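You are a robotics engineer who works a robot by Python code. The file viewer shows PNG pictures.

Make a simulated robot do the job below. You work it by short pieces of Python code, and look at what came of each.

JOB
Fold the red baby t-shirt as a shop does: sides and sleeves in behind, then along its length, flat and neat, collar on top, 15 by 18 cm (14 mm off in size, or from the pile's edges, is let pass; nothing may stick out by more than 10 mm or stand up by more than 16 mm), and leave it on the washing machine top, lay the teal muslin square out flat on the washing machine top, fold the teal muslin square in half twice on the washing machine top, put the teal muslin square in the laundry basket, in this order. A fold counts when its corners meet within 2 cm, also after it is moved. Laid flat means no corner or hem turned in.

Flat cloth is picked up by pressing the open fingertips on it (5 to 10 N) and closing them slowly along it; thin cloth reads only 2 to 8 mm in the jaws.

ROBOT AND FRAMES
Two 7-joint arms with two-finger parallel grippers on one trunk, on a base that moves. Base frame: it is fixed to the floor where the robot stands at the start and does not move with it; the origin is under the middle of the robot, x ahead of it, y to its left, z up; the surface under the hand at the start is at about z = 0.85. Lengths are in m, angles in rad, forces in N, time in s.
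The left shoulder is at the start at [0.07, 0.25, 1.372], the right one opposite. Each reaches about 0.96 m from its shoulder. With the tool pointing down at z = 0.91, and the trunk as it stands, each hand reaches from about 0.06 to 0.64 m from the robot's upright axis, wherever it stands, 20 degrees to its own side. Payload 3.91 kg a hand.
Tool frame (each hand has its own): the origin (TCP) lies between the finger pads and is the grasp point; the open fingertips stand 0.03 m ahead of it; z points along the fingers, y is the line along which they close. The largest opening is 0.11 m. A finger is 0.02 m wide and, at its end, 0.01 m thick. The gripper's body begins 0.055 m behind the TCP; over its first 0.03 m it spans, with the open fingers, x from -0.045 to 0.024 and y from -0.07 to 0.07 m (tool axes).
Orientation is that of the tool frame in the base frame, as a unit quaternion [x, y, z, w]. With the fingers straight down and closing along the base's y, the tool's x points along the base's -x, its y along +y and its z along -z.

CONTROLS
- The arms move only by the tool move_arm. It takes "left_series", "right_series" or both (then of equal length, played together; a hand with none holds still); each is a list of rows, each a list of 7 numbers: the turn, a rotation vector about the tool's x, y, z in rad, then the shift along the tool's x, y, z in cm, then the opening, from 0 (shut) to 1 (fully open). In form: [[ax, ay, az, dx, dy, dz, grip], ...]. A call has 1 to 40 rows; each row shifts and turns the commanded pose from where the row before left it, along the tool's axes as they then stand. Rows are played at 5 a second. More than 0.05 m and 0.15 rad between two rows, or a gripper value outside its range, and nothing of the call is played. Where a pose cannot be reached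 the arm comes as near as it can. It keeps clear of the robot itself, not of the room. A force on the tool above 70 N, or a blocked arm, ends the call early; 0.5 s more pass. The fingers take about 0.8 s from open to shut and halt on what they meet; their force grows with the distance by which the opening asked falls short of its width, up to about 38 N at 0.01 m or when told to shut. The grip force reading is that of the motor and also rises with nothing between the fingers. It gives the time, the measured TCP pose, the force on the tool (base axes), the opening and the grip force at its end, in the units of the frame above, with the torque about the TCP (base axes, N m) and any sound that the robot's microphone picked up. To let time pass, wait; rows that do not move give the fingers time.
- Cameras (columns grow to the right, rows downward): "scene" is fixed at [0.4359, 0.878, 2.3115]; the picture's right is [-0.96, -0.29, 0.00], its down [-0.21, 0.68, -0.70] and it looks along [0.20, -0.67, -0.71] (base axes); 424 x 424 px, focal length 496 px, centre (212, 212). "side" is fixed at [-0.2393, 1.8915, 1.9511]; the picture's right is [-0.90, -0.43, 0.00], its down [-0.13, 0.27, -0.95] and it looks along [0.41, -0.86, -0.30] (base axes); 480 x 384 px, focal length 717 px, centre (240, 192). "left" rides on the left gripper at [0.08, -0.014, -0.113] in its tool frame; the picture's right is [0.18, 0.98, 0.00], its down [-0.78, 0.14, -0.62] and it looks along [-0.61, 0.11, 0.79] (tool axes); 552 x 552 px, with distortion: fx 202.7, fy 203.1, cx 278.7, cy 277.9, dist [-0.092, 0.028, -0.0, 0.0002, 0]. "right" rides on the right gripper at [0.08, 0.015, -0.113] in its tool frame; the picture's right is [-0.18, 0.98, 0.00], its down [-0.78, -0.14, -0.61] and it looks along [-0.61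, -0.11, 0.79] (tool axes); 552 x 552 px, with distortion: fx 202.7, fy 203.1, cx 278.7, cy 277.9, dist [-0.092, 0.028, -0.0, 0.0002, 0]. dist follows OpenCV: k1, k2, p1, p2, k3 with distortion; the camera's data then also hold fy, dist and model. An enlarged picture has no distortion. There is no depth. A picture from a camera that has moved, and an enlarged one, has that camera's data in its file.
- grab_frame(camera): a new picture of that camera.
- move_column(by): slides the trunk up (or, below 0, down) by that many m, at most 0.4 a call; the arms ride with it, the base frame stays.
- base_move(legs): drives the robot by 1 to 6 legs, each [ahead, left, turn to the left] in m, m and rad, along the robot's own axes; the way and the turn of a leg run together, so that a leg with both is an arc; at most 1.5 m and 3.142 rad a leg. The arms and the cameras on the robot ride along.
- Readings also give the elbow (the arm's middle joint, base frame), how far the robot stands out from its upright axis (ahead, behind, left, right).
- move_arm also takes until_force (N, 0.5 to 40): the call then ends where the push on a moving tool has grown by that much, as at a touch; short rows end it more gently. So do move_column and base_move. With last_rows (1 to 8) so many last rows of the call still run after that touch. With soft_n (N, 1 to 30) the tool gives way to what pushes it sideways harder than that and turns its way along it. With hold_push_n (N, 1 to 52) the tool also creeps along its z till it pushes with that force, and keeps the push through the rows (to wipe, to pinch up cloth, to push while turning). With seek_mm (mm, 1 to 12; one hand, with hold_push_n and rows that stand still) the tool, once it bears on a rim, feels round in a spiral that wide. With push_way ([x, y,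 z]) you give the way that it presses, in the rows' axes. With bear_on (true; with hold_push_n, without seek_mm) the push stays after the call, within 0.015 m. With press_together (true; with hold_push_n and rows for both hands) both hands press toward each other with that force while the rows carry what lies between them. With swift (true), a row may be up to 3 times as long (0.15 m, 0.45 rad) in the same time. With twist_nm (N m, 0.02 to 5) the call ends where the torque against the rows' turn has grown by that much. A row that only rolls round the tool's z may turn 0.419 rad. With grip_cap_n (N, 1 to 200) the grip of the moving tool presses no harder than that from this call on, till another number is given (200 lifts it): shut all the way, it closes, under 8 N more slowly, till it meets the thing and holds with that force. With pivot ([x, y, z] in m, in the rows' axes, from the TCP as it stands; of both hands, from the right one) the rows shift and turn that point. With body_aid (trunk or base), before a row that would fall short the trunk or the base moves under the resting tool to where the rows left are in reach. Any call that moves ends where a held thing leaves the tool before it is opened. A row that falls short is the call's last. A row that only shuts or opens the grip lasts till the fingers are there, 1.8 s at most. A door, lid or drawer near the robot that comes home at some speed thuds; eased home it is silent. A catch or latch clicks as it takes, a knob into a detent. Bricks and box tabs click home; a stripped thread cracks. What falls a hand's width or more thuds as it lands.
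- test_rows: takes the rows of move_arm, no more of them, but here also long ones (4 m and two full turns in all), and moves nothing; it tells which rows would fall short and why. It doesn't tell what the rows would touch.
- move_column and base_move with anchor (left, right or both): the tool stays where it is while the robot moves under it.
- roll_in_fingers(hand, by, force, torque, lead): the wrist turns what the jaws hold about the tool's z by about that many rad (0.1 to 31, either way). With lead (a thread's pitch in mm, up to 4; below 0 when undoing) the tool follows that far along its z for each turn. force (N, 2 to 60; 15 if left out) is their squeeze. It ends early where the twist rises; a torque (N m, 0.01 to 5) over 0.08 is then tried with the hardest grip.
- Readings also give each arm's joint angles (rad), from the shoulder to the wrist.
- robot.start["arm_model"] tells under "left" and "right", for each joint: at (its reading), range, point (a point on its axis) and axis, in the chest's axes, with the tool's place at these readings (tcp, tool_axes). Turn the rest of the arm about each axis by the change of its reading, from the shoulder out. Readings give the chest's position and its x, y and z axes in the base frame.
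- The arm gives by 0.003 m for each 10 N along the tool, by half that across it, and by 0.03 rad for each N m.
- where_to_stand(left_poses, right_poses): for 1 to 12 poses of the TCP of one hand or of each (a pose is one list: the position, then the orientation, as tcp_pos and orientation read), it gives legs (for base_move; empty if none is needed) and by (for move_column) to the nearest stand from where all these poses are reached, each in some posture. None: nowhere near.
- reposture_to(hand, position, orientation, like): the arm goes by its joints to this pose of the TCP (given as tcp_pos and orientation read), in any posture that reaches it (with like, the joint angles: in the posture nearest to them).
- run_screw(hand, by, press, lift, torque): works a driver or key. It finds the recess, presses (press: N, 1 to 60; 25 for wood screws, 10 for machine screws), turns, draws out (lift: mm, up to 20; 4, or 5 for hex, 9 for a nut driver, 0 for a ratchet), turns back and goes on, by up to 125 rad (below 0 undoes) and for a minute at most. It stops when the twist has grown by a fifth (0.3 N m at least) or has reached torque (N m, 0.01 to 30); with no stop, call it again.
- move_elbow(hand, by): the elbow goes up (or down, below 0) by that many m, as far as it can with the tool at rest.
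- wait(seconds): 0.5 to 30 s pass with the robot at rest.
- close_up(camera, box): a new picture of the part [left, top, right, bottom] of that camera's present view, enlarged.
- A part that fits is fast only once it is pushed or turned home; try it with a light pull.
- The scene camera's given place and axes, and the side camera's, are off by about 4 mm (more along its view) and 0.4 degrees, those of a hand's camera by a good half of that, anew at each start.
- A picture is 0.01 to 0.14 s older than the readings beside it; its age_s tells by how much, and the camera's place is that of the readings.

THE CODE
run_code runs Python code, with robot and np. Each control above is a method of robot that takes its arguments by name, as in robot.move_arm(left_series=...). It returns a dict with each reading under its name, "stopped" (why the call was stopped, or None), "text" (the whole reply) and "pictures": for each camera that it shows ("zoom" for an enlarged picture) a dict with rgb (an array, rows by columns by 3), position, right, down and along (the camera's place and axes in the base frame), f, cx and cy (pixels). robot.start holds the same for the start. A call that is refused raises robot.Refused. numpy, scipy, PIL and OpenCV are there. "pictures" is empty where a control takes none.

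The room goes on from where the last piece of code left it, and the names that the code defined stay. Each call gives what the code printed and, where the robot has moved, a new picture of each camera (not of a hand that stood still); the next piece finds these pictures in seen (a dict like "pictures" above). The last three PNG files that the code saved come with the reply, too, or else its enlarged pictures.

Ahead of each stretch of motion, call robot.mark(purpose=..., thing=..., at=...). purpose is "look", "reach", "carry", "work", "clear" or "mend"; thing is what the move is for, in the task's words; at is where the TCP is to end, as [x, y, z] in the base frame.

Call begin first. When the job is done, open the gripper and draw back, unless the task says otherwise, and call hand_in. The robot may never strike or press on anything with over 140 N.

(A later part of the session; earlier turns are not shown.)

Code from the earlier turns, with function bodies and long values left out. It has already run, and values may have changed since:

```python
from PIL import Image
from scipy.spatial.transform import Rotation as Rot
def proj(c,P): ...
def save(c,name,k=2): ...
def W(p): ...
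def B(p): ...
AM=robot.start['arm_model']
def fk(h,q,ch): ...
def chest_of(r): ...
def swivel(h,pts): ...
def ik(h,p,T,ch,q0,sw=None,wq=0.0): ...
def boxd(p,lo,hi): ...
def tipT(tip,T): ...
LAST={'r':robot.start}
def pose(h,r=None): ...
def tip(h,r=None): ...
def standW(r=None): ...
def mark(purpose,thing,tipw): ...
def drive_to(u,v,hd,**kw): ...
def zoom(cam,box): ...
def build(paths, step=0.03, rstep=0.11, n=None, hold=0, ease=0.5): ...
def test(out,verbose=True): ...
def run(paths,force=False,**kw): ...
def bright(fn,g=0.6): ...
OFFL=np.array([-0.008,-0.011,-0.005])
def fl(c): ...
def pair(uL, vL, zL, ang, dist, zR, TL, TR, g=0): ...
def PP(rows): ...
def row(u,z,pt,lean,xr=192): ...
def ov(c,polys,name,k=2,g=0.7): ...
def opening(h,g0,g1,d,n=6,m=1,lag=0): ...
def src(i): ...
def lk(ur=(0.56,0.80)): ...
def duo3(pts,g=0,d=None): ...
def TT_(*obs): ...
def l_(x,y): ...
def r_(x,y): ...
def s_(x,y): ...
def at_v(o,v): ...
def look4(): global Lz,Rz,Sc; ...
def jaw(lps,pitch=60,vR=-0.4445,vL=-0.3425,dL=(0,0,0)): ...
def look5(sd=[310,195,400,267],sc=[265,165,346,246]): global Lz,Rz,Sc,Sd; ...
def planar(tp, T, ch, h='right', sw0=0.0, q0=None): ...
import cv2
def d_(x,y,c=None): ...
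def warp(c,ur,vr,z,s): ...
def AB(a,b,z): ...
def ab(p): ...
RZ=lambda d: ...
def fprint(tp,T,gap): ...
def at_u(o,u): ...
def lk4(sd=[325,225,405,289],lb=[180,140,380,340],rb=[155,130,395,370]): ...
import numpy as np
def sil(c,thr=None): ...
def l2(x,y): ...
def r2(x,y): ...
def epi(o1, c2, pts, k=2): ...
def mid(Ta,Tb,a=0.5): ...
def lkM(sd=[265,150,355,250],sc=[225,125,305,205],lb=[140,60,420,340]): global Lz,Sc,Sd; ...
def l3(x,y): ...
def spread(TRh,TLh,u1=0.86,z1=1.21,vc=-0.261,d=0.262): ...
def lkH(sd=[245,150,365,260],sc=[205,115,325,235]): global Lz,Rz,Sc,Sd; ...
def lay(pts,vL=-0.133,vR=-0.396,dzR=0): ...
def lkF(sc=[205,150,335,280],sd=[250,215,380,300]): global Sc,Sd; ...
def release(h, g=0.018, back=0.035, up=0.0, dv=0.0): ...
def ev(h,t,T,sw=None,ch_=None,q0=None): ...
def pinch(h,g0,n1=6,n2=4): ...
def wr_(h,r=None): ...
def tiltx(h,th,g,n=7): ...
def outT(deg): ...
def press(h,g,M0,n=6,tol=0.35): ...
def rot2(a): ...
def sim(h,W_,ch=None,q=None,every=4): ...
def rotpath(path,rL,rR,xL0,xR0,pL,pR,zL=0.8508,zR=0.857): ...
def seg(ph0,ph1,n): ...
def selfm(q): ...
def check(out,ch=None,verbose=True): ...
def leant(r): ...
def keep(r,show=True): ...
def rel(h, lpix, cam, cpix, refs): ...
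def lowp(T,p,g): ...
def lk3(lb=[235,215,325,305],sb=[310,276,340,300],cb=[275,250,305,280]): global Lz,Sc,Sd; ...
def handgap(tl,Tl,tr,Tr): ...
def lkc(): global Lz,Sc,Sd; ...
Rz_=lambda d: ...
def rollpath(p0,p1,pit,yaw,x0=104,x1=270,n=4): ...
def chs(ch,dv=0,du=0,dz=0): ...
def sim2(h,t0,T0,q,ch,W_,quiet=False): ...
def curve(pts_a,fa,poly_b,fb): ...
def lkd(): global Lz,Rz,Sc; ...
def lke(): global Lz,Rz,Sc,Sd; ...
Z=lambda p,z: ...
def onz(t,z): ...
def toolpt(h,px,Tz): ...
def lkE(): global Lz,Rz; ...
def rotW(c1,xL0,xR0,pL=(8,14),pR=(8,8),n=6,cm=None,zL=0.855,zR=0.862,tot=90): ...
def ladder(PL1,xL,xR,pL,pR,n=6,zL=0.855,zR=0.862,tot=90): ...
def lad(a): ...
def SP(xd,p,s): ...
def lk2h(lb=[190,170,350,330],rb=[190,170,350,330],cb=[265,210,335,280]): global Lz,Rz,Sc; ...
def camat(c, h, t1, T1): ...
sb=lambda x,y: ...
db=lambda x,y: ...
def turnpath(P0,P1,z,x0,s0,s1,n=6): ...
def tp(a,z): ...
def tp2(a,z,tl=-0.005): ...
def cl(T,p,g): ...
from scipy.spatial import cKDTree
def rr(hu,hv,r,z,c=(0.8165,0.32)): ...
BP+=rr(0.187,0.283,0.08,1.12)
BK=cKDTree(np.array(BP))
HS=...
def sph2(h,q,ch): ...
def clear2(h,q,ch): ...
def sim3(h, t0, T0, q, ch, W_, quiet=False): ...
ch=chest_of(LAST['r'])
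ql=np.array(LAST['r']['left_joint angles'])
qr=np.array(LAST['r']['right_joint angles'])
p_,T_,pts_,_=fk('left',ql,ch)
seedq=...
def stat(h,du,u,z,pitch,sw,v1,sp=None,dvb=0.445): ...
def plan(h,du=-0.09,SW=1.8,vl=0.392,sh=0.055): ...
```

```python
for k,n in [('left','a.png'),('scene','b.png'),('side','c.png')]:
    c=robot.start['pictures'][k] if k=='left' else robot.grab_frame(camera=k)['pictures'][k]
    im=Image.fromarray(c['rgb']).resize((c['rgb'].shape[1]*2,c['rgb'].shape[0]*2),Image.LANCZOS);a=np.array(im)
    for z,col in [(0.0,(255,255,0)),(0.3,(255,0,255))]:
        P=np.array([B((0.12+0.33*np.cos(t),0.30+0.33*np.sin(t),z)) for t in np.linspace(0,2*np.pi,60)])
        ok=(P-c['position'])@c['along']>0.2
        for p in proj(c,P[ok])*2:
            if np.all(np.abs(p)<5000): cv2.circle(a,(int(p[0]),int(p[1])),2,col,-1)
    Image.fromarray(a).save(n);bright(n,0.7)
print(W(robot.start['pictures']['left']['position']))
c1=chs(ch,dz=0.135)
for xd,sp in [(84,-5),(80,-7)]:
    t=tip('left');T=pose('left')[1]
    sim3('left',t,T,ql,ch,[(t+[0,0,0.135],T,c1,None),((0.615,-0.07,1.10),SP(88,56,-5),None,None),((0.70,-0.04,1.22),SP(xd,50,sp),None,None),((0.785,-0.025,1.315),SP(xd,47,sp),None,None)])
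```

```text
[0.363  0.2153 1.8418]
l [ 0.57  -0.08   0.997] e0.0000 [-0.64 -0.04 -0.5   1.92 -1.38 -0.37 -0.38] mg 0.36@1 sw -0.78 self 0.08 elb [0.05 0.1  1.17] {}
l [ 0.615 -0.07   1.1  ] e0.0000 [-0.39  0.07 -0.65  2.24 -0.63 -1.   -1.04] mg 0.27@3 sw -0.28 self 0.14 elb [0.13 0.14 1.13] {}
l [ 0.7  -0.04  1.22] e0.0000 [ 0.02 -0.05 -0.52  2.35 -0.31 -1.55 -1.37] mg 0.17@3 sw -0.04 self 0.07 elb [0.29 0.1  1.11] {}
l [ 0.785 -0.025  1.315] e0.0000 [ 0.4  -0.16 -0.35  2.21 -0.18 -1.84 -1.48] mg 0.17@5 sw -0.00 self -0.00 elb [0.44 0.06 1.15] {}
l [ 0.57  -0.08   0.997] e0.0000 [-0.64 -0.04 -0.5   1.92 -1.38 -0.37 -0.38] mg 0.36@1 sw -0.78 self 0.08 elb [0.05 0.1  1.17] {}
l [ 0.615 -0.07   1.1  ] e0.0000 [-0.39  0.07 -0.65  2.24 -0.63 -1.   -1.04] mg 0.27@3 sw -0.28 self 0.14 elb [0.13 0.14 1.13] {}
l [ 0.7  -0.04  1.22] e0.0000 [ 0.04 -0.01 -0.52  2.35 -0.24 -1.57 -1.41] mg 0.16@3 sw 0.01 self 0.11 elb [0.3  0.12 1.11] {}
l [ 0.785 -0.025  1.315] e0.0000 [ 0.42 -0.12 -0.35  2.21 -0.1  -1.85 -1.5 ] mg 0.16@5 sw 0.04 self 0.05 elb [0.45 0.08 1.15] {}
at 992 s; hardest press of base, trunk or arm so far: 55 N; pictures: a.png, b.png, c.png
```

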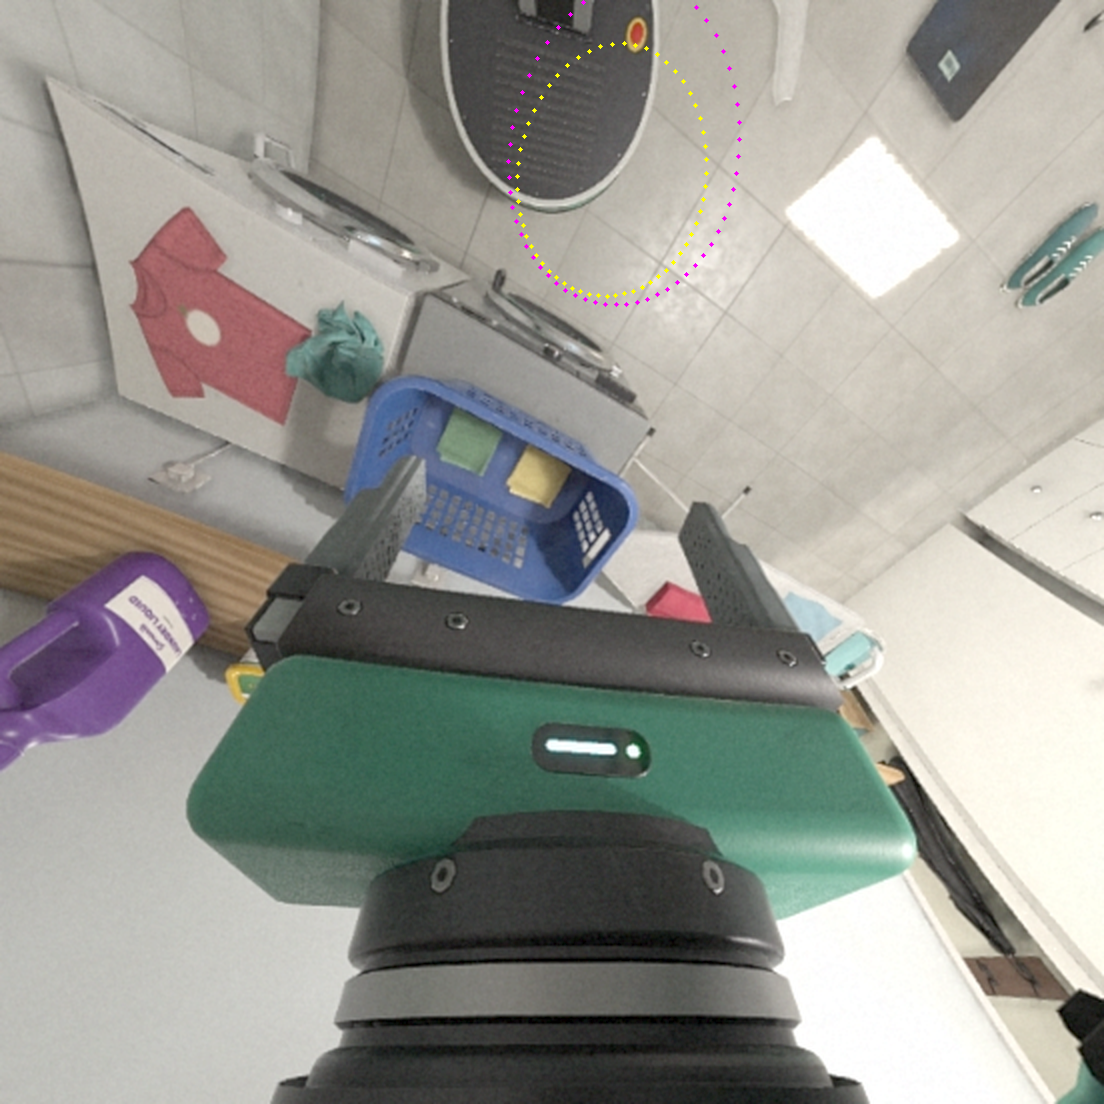

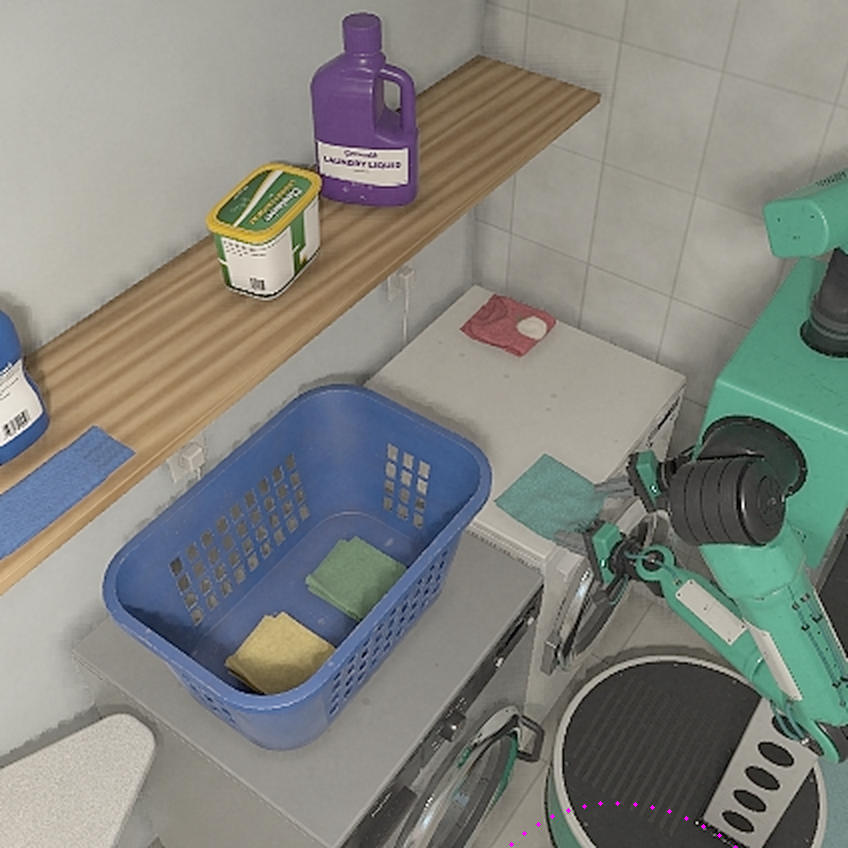

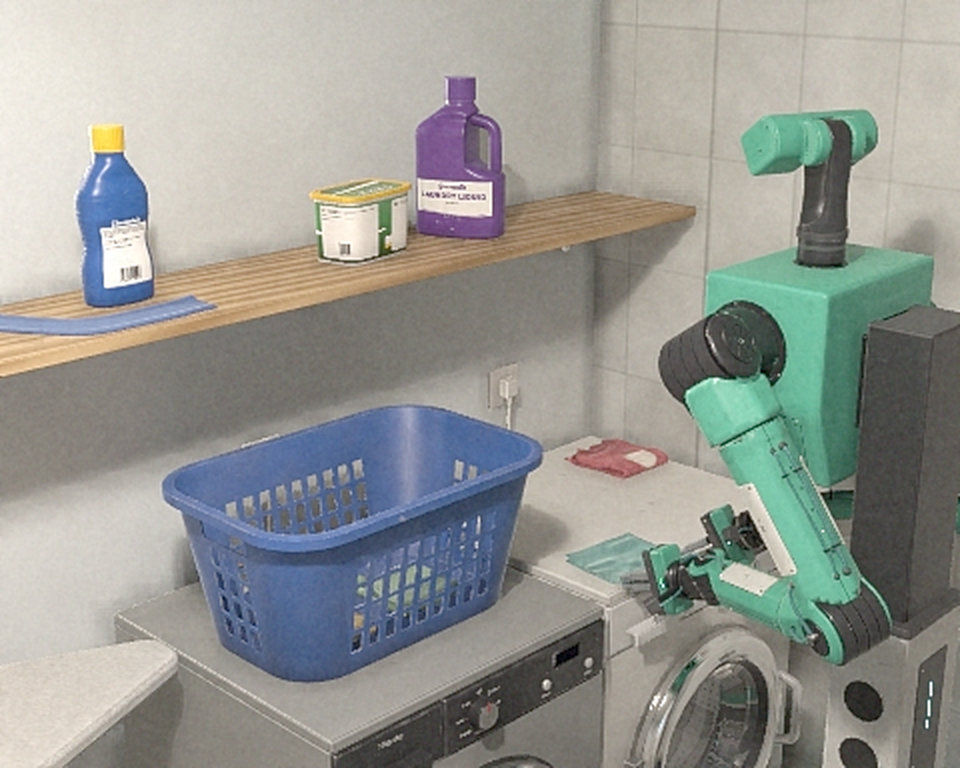

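```python
c=robot.start['pictures']['left']
for px in [(391.5,50),(394,10)]:
    print([onz((c,*px),z).round(2) for z in (0,0.5,0.9)])
a=c['rgb'][0:110,340:450];Image.fromarray(a).resize((880,880),Image.LANCZOS).save('a.png')
c=robot.start['pictures']['right'];Image.fromarray(c['rgb']).resize((1104,1104),Image.LANCZOS).save('b.png')
```

```text
[array([-0.33,  0.66,  0.  ]), array([-0.14,  0.54,  0.5 ]), array([0.01, 0.44, 0.9 ])]
[array([-0.43,  0.55,  0.  ]), array([-0.22,  0.46,  0.5 ]), array([-0.04,  0.38,  0.9 ])]
at 992 s; hardest press of base, trunk or arm so far: 55 N; pictures: a.png, b.png
```

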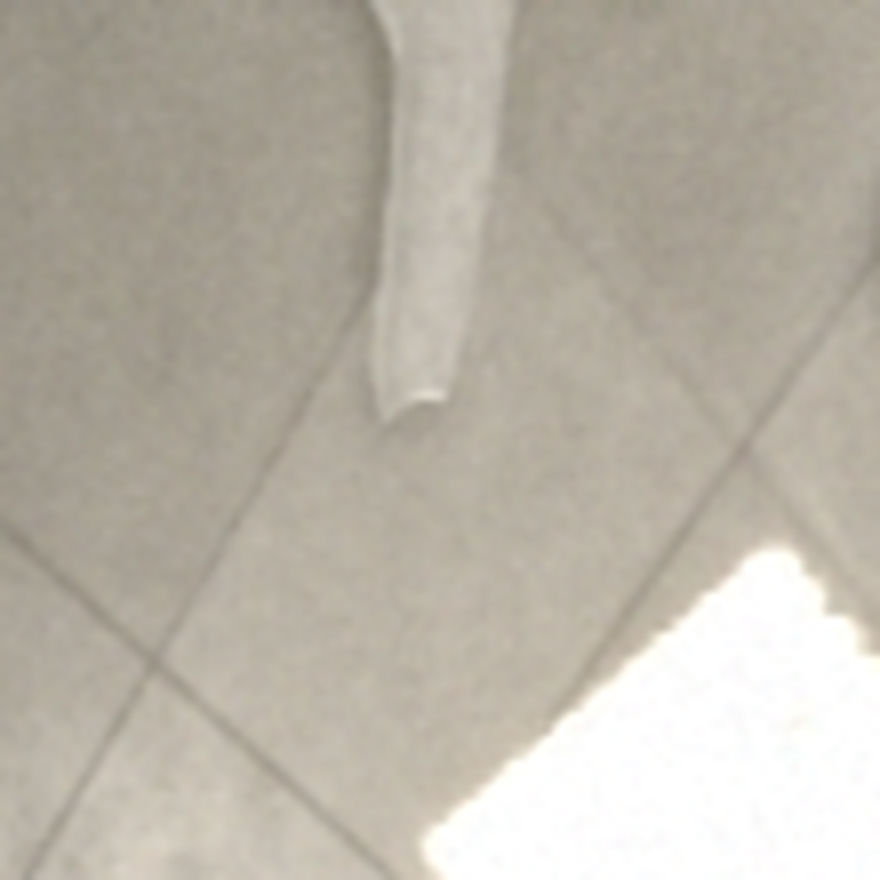

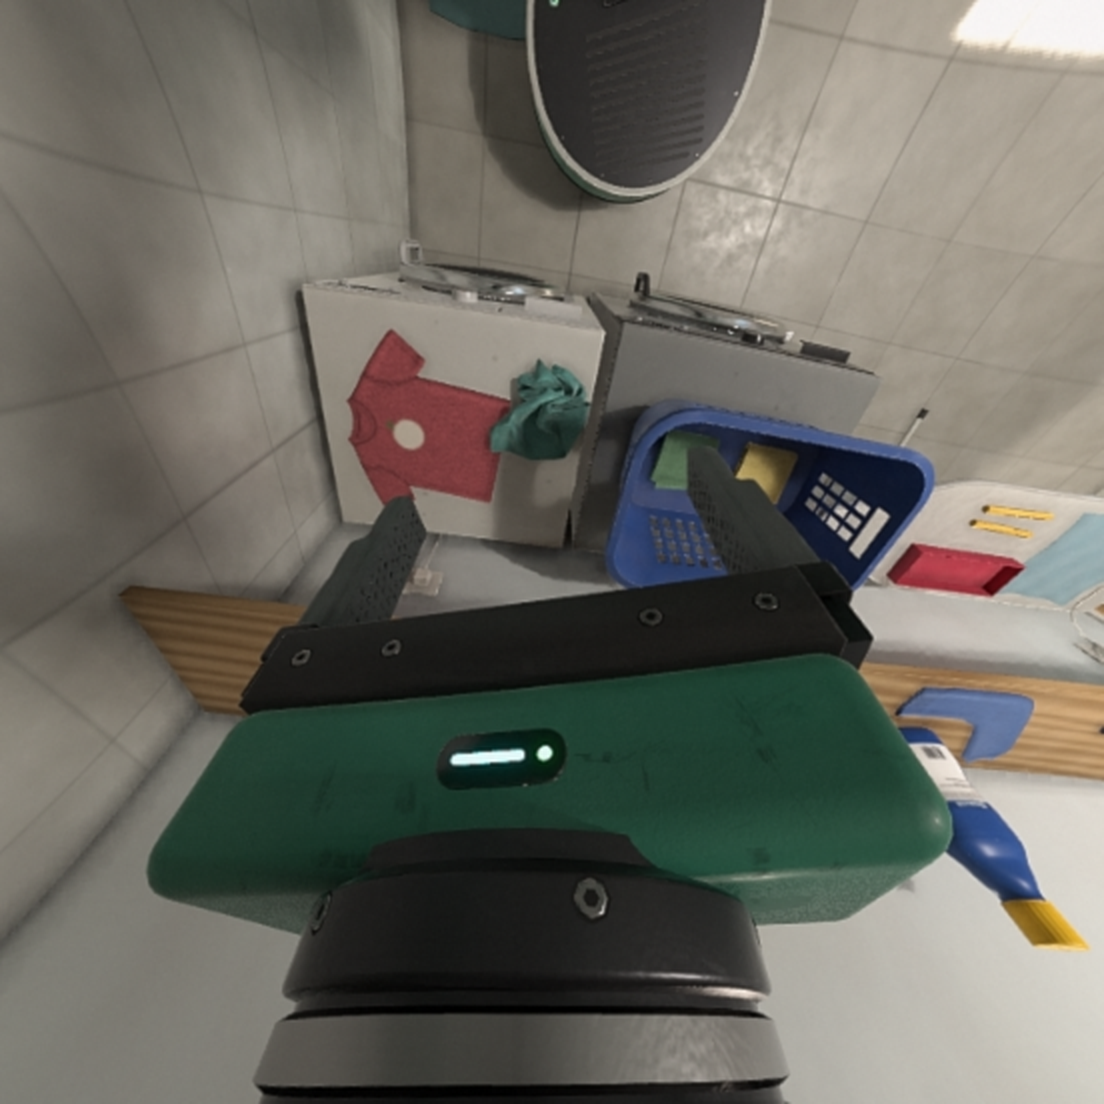

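```python
c=robot.start['pictures']['right'];print([onz((c,*px),0).round(2) for px in [(216,8),(250,19),(262,19),(262,2)]])
mark('carry','folded teal muslin square to the laundry basket',(0.78,0.325,0.90))
r=keep(robot.move_column(by=0.135))
d=zoom('side',[270,200,390,320]);save(d,'c.png',2);bright('c.png',0.6)
Rz=robot.grab_frame(camera='right')['pictures']['right'];save(Rz,'b.png',2);bright('b.png',0.6)
```

```text
[array([-0.03, -0.58,  0.  ]), array([-0.03, -0.4 ,  0.  ]), array([-0.04, -0.33,  0.  ]), array([-0.09, -0.33,  0.  ])]
t 993.9 stopped None stand [ 0.207  -0.1162  0.0226  1.503 ]
  left tip [ 0.5707 -0.08    0.9968] z [ 0.92 -0.09 -0.37] x [ 0.08  1.   -0.03] F [-0.3 -0.2 -0.5] gap 0.0041 gf 37.9
     q [-0.65 -0.04 -0.5   1.92 -1.39 -0.37 -0.38] elb [0.046 0.097 1.175] sw -0.79 {}
  right tip [ 0.5701 -0.2149  0.9983] z [ 0.8   0.31 -0.51] x [-0.29  0.95  0.13] F [-0.3 -1.4 -0.3] gap 0.0046 gf 38.3
     q [-0.6   0.26 -0.45  2.11 -0.39 -0.46  2.12] elb [ 0.081 -0.472  1.173] sw -0.15 {'wall': 0.077}
at 996 s; hardest press of base, trunk or arm so far: 55 N; pictures: scene, right, left, side, c.png, b.png
```

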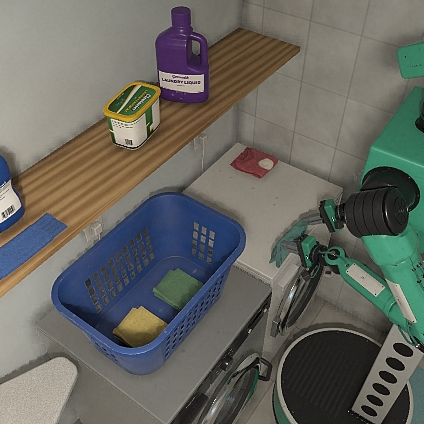

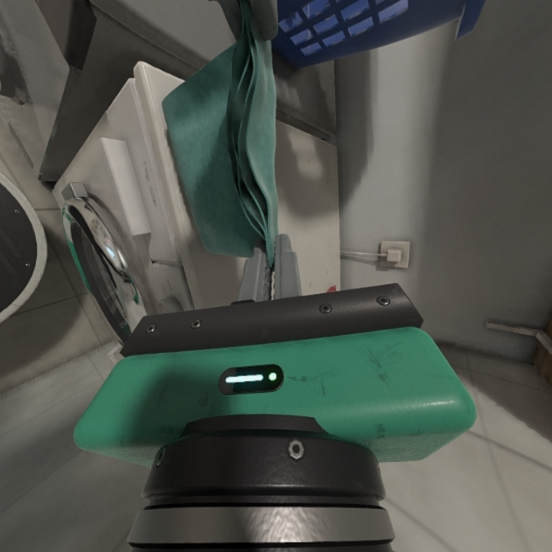

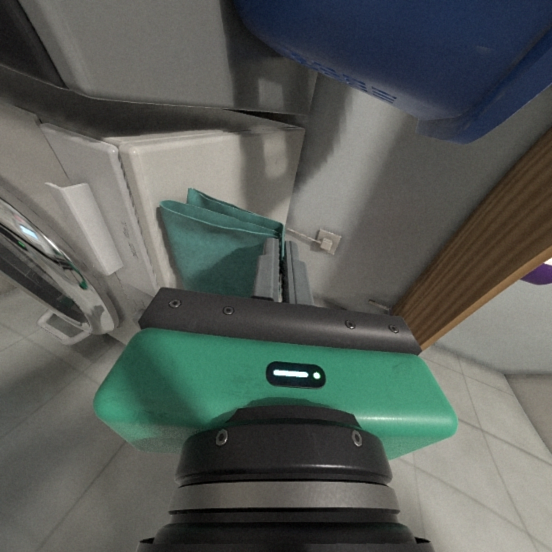

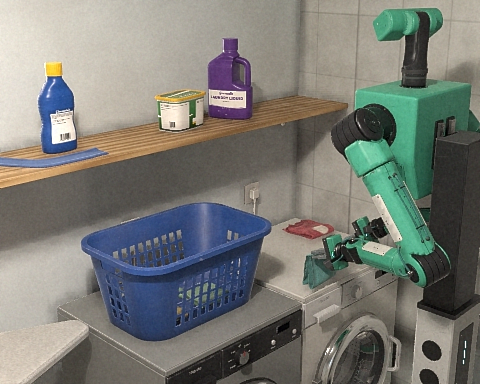

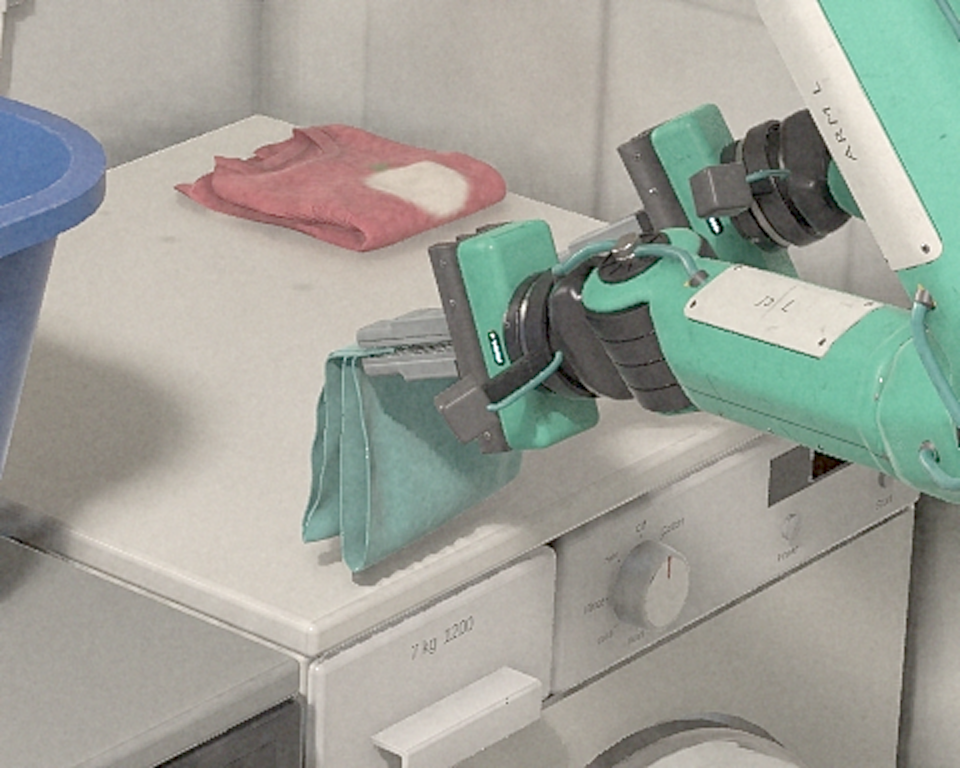

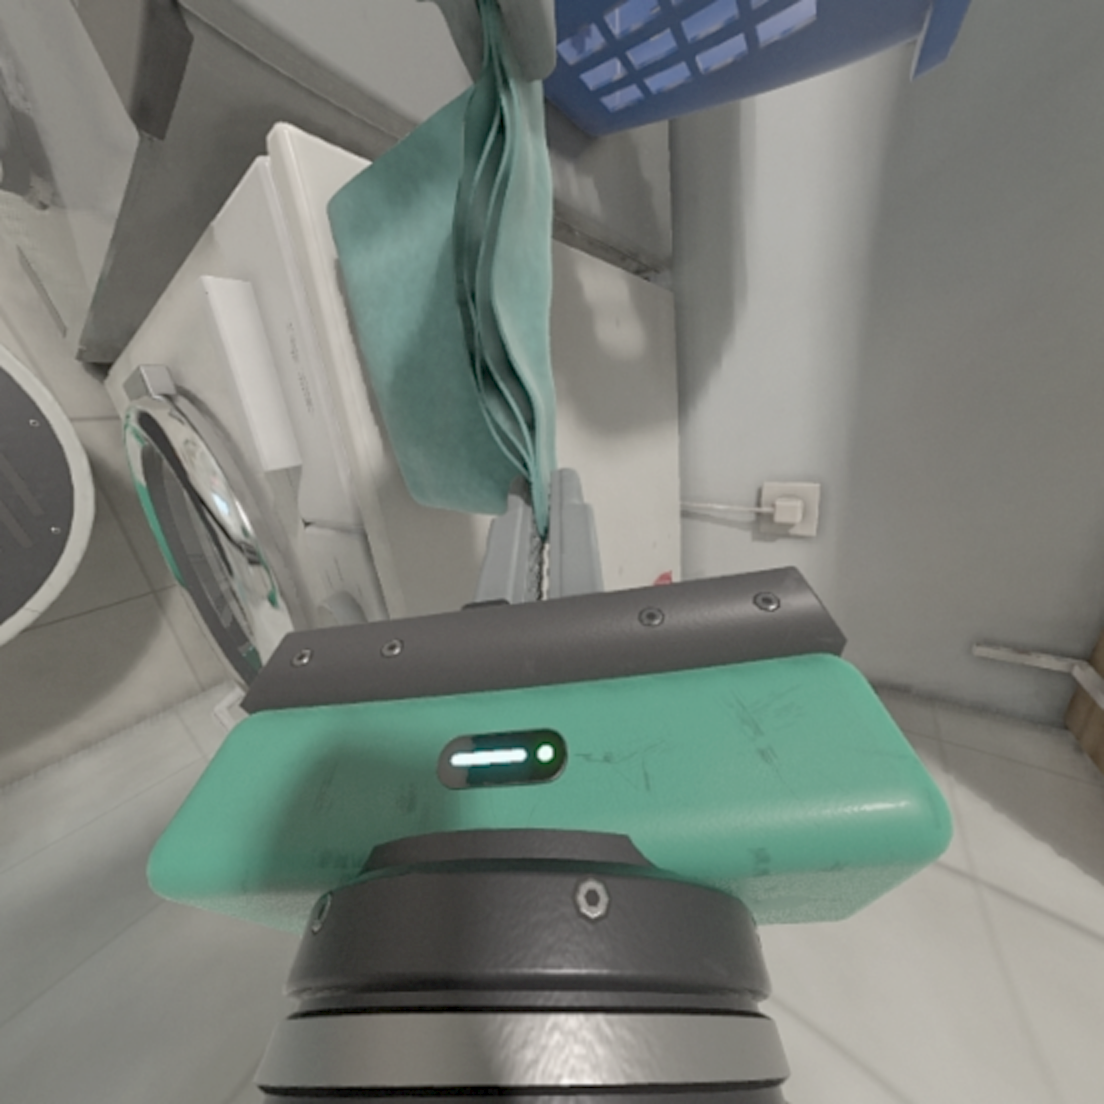

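```python
Lw=[((0.612,-0.070,1.10),SP(88,56,-5),0),((0.695,-0.042,1.22),SP(84,50,-6),0),((0.78,-0.025,1.315),SP(83,47,-6),0)]
Rw=[((0.614,-0.205,1.103),SP(92,54,18),0),((0.699,-0.177,1.223),SP(92,48,18),0),((0.785,-0.160,1.318),SP(92,45,18),0)]
r=run({'left':Lw,'right':Rw},step=0.03)
d=zoom('side',[210,110,370,260]);save(d,'c.png',2);bright('c.png',0.6)
```

```text
chk left 16 err 0.0000 marg [0.54 0.24 1.91 0.15 1.67 0.16 1.5 ] end sw -0.01 {}
 chk right 16 err 0.0000 marg [0.57 0.36 2.06 0.11 2.5  0.19 0.89] end sw 0.13 {'wall': 0.065}
  chest margin left -0.00 (start 0.08)
t 1000.1 stopped None stand [ 0.2071 -0.1162  0.0226  1.5031]
  left tip [ 0.7804 -0.023   1.3146] z [ 0.72 -0.1  -0.68] x [0.15 0.99 0.01] F [ 0.6 -1.6 -0.5] gap 0.0041 gf 38.1
     q [ 0.4  -0.13 -0.36  2.25 -0.15 -1.86 -1.46] elb [0.445 0.074 1.147] sw 0.03 {}
  right tip [ 0.7853 -0.1611  1.3188] z [ 0.66  0.31 -0.68] x [-0.24  0.95  0.2 ] F [-0.1  0.7  0.3] gap 0.0046 gf 38.5
     q [ 0.46 -0.05 -0.39  2.22  0.12 -1.82  1.94] elb [ 0.475 -0.34   1.153] sw 0.13 {'shelf': 0.075}
at 1000 s; hardest press of base, trunk or arm so far: 55 N; pictures: scene, right, left, side, c.png
```

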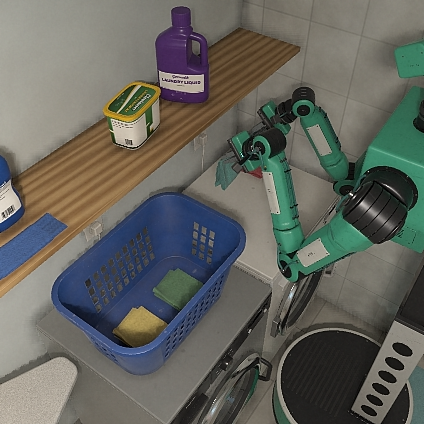

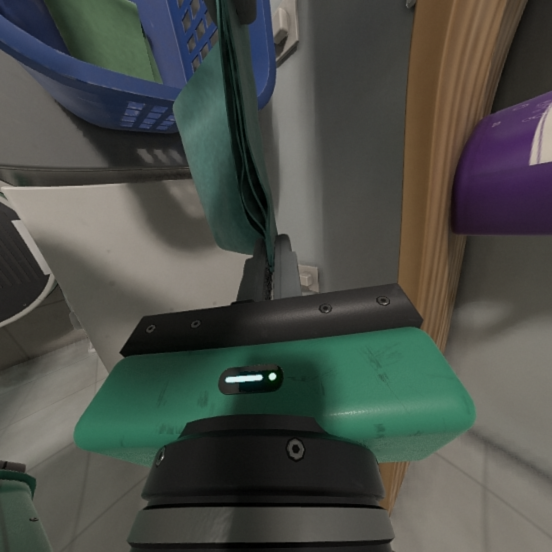

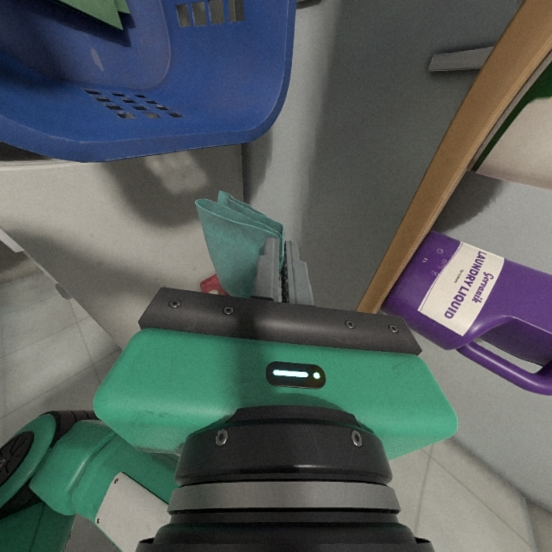

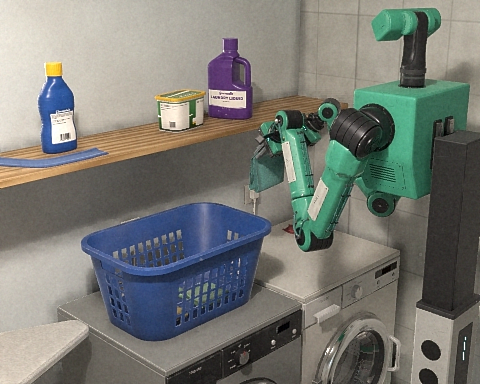

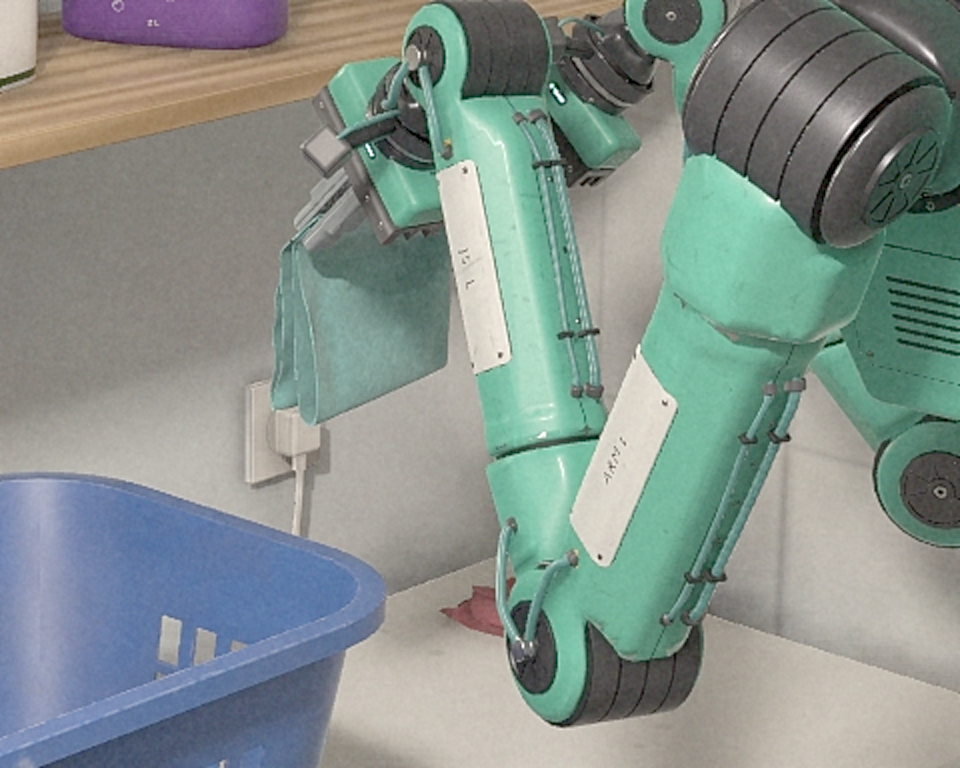

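```python
s=standW();r=keep(drive_to(s[0]-0.088,s[1]+0.415,s[2]))
print(chest_of(r)[0])
Rz=robot.grab_frame(camera='right')['pictures']['right'];save(Rz,'b.png',2);bright('b.png',0.6)
Lz=fl(robot.grab_frame(camera='left')['pictures']['left']);save(Lz,'a.png',2);bright('a.png',0.6)
```

```text
t 1004.5 stopped None stand [0.1193 0.2963 0.0156 1.5034]
  left tip [0.6927 0.3914 1.3147] z [ 0.72 -0.11 -0.69] x [0.16 0.99 0.02] F [ 0.2 -1.2 -0.3] gap 0.0041 gf 38.0
     q [ 0.4  -0.13 -0.36  2.25 -0.15 -1.87 -1.46] elb [0.36  0.49  1.147] sw 0.03 {}
  right tip [0.6966 0.2531 1.3185] z [ 0.67  0.31 -0.68] x [-0.23  0.95  0.2 ] F [0.1 0.4 0.1] gap 0.0046 gf 37.6
     q [ 0.46 -0.05 -0.39  2.22  0.12 -1.82  1.94] elb [0.385 0.076 1.153] sw 0.13 {}
[0.1245 0.2972 1.5034]
at 1004 s; hardest press of base, trunk or arm so far: 55 N; pictures: scene, right, left, side, b.png, a.png
```

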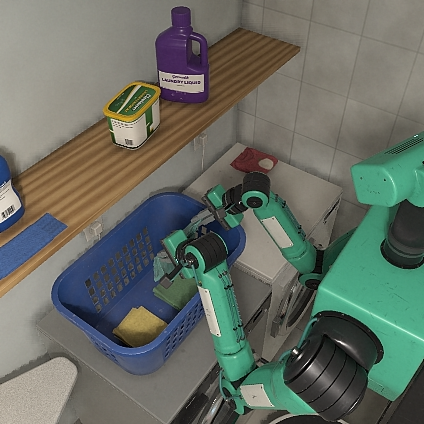

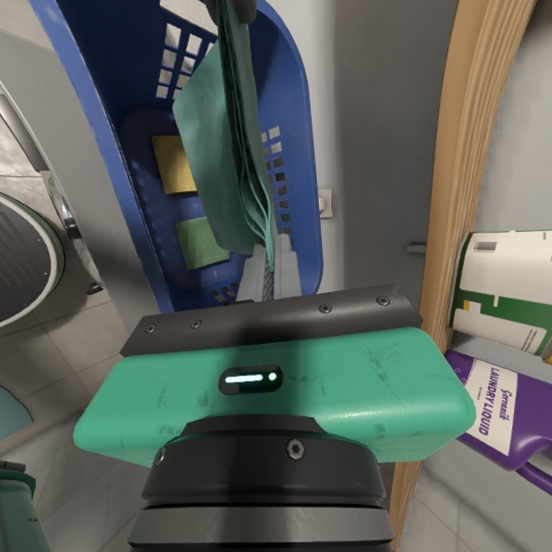

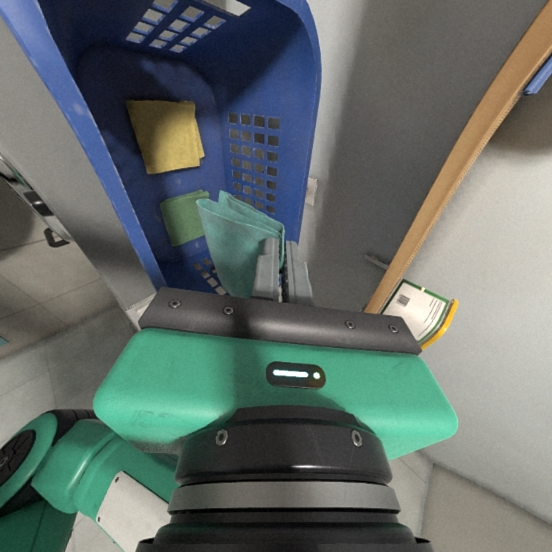

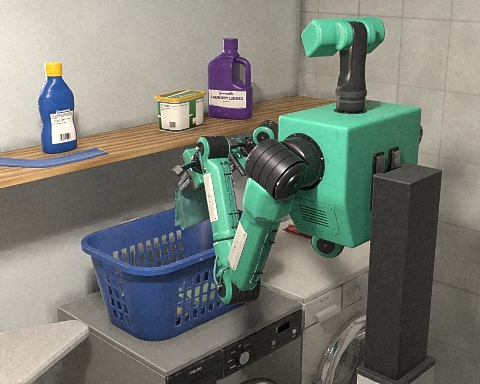

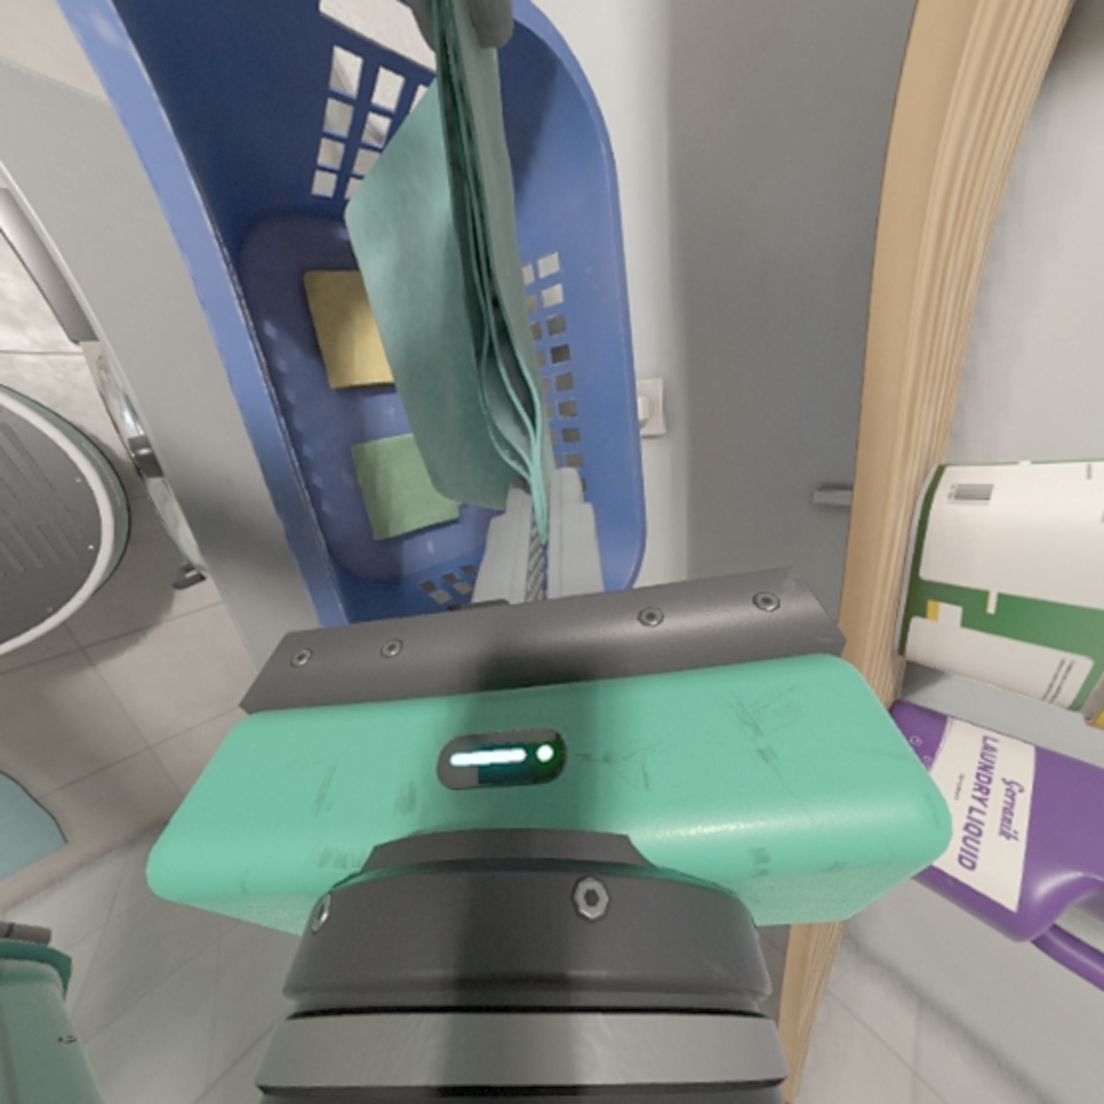

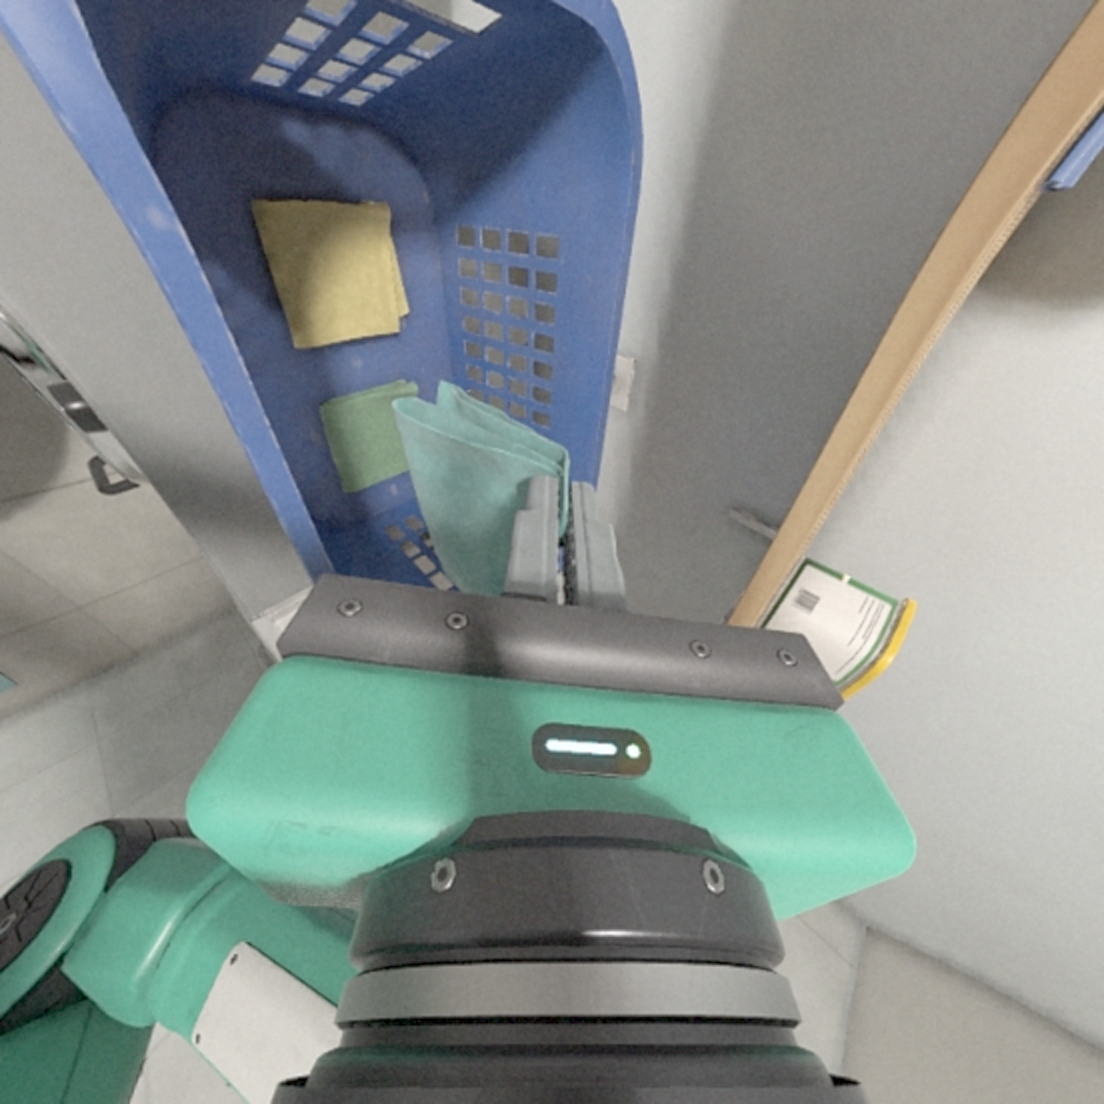

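```python
for nm,a,b in [('Y near-left',(253,202),(303,272)),('Y near-right',(295,348),(331,388)),('G near-left',(321,406),(352,446)),('G near-right',(344,491),(375,539)),('packet low-left near',(395,402),(346,210))]:
    print(nm,TT_(l2(*a),r2(*b)))
print('Y far-right top',TT_(l2(399,331),sb(392,484)))
print('G far-right top',TT_(r2(459,518),sb(533,339)))
print('rim mark',TT_(l2(157,217),sb(483,585)))
print('rim inner front', onz(l2(200,258),1.12).round(3),onz(r2(262,335),1.12).round(3),'rim inner back',onz(l2(620,300),1.12).round(3),onz(r2(622,330),1.12).round(3))
print('far half low-left',onz(l2(443,384),1.175).round(3))
```

```text
Y near-left (array([0.7399, 0.4776, 0.8966]), array([2.9, 2.9]))
Y near-right (array([0.7353, 0.355 , 0.8901]), array([1.2, 1.2]))
G near-left (array([0.7424, 0.285 , 0.886 ]), array([1.9, 1.9]))
G near-right (array([0.736 , 0.1628, 0.8855]), array([0.6, 0.6]))
packet low-left near (array([0.6922, 0.4035, 1.1971]), array([5.2, 5.2]))
Y far-right top (array([0.8984, 0.3287, 0.817 ]), array([0.7, 0.7]))
G far-right top (array([0.8692, 0.1517, 0.8711]), array([0.7, 0.7]))
rim mark (array([0.6432, 0.4783, 1.0923]), array([1.1, 1.1]))
rim inner front [0.649 0.466 1.12 ] [0.643 0.362 1.12 ] rim inner back [1.004 0.408 1.12 ] [0.997 0.363 1.12 ]
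far half low-left [0.743 0.395 1.175]
at 1004 s; hardest press of base, trunk or arm so far: 55 N; pictures: none, as the robot has not moved
```

```python
ch=chest_of(LAST['r']);ql=np.array(LAST['r']['left_joint angles']);qr=np.array(LAST['r']['right_joint angles'])
def LP(u,z,p,xd=90,sp=-5): return (np.array((u-0.005,0.391,z-0.003)),SP(xd,p,sp),0)
def RP(u,z,p,xd=92): return (np.array((u,0.255,z)),SP(xd,p,18),0)
Lw=[LP(0.795,1.235,39,84,-6),LP(0.875,1.10,27,88)];Rw=[RP(0.795,1.235,38),RP(0.875,1.10,27)]
tr_=[(0.912,1.05,23),(0.905,1.012,21),(0.872,0.992,18),(0.825,0.968,13),(0.787,0.935,8),(0.767,0.905,5)]
for h,q,w,F in [('left',ql,Lw,LP),('right',qr,Rw,RP)]:
    sim3(h,tip(h),pose(h)[1],q,ch,[(a[0],a[1],None,None) for a in w]+[(w[-1][0],w[-1][1],None,2.05)]+[(*F(*a)[:2],None,None) for a in tr_])
o=build({'left':Lw,'right':Rw},step=0.03);print(test(o,False))
```

```text
l [0.79  0.391 1.232] e0.0000 [ 0.48 -0.13 -0.27  1.85 -0.07 -1.67 -1.46] mg 0.18@5 sw 0.01 self 0.06 elb [0.39 0.49 1.16] {'shelf': 0.059}
l [0.87  0.391 1.097] e0.0000 [ 0.59 -0.15 -0.19  1.31 -0.03 -1.44 -1.41] mg 0.25@1 sw -0.02 self 0.09 elb [0.42 0.49 1.19] {'b_fore': 0.069, 'shelf': 0.057}
l [0.87  0.391 1.097] e0.0000 [ 1.56  0.3  -2.14  1.3   1.22 -0.72 -0.34] mg 0.30@1 sw 2.05 self 0.18 elb [0.57 0.66 1.49] {'b_fore': 0.068, 'shelf': 0.061}
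l [0.907 0.391 1.047] e0.0000 [ 1.42  0.2  -2.08  0.98  1.43 -0.71 -0.62] mg 0.44@2 sw 1.99 self 0.48 elb [0.58 0.62 1.43] {'b_hand': 0.056, 'shelf': 0.06}
l [0.9   0.391 1.009] e0.0000 [ 1.35  0.17 -2.07  0.9   1.46 -0.7  -0.68] mg 0.49@2 sw 1.97 self 0.45 elb [0.57 0.61 1.41] {'b_hand': 0.048}
l [0.867 0.391 0.989] e0.0000 [ 1.34  0.2  -2.09  0.98  1.45 -0.71 -0.63] mg 0.48@2 sw 1.98 self 0.46 elb [0.57 0.62 1.4 ] {'b_hand': 0.059}
l [0.82  0.391 0.965] e0.0000 [ 1.32  0.23 -2.11  1.07  1.45 -0.73 -0.58] mg 0.46@2 sw 1.98 self 0.49 elb [0.56 0.63 1.4 ] {'b_hand': 0.061}
l [0.782 0.391 0.932] e0.0000 [ 1.27  0.23 -2.11  1.08  1.49 -0.75 -0.6 ] mg 0.45@2 sw 1.97 self 0.51 elb [0.56 0.63 1.38] {'b_fore': 0.06, 'b_hand': 0.044}
l [0.762 0.391 0.902] e0.0000 [ 1.22  0.21 -2.11  1.03  1.53 -0.76 -0.65] mg 0.46@2 sw 1.96 self 0.49 elb [0.55 0.62 1.36] {'b_fore': 0.036, 'b_hand': 0.025}
r [0.795 0.255 1.235] e0.0000 [ 0.51 -0.04 -0.31  1.82  0.21 -1.6   1.86] mg 0.23@5 sw 0.12 self 0.17 elb [0.41 0.07 1.16] {'shelf': 0.06}
r [0.875 0.255 1.1  ] e0.0000 [ 0.62 -0.06 -0.27  1.28  0.28 -1.37  1.77] mg 0.34@1 sw 0.11 self 0.20 elb [0.44 0.08 1.19] {'b_fore': 0.062, 'shelf': 0.059}
r [0.875 0.255 1.1  ] e0.0000 [ 1.54  0.32 -2.14  1.28  1.39 -0.5   2.65] mg 0.35@6 sw 2.05 self 0.27 elb [ 0.58 -0.06  1.48] {'b_fore': 0.063, 'shelf': 0.066}
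r [0.912 0.255 1.05 ] e0.0000 [ 1.37  0.23 -2.    0.95  1.66 -0.58  2.24] mg 0.46@2 sw 1.93 self 0.51 elb [ 0.58 -0.02  1.42] {'b_hand': 0.049, 'shelf': 0.066}
r [0.905 0.255 1.012] e0.0000 [ 1.3   0.2  -1.98  0.86  1.7  -0.58  2.16] mg 0.57@2 sw 1.90 self 0.48 elb [ 0.57 -0.01  1.39] {'b_hand': 0.042}
r [0.872 0.255 0.992] e0.0000 [ 1.29  0.23 -2.01  0.95  1.68 -0.57  2.23] mg 0.55@2 sw 1.92 self 0.49 elb [ 0.57 -0.02  1.39] {'b_hand': 0.053}
r [0.825 0.255 0.968] e0.0000 [ 1.28  0.26 -2.04  1.05  1.67 -0.59  2.3 ] mg 0.52@2 sw 1.93 self 0.52 elb [ 0.57 -0.03  1.38] {}
r [0.787 0.255 0.935] e0.0000 [ 1.23  0.26 -2.05  1.06  1.71 -0.61  2.29] mg 0.52@2 sw 1.92 self 0.54 elb [ 0.56 -0.03  1.37] {'b_fore': 0.051, 'b_hand': 0.042}
r [0.767 0.255 0.905] e0.0000 [ 1.17  0.25 -2.03  1.01  1.74 -0.62  2.24] mg 0.53@2 sw 1.90 self 0.53 elb [ 0.55 -0.03  1.34] {'b_fore': 0.027, 'b_hand': 0.023}
True
at 1004 s; hardest press of base, trunk or arm so far: 55 N; pictures: scene, side
```

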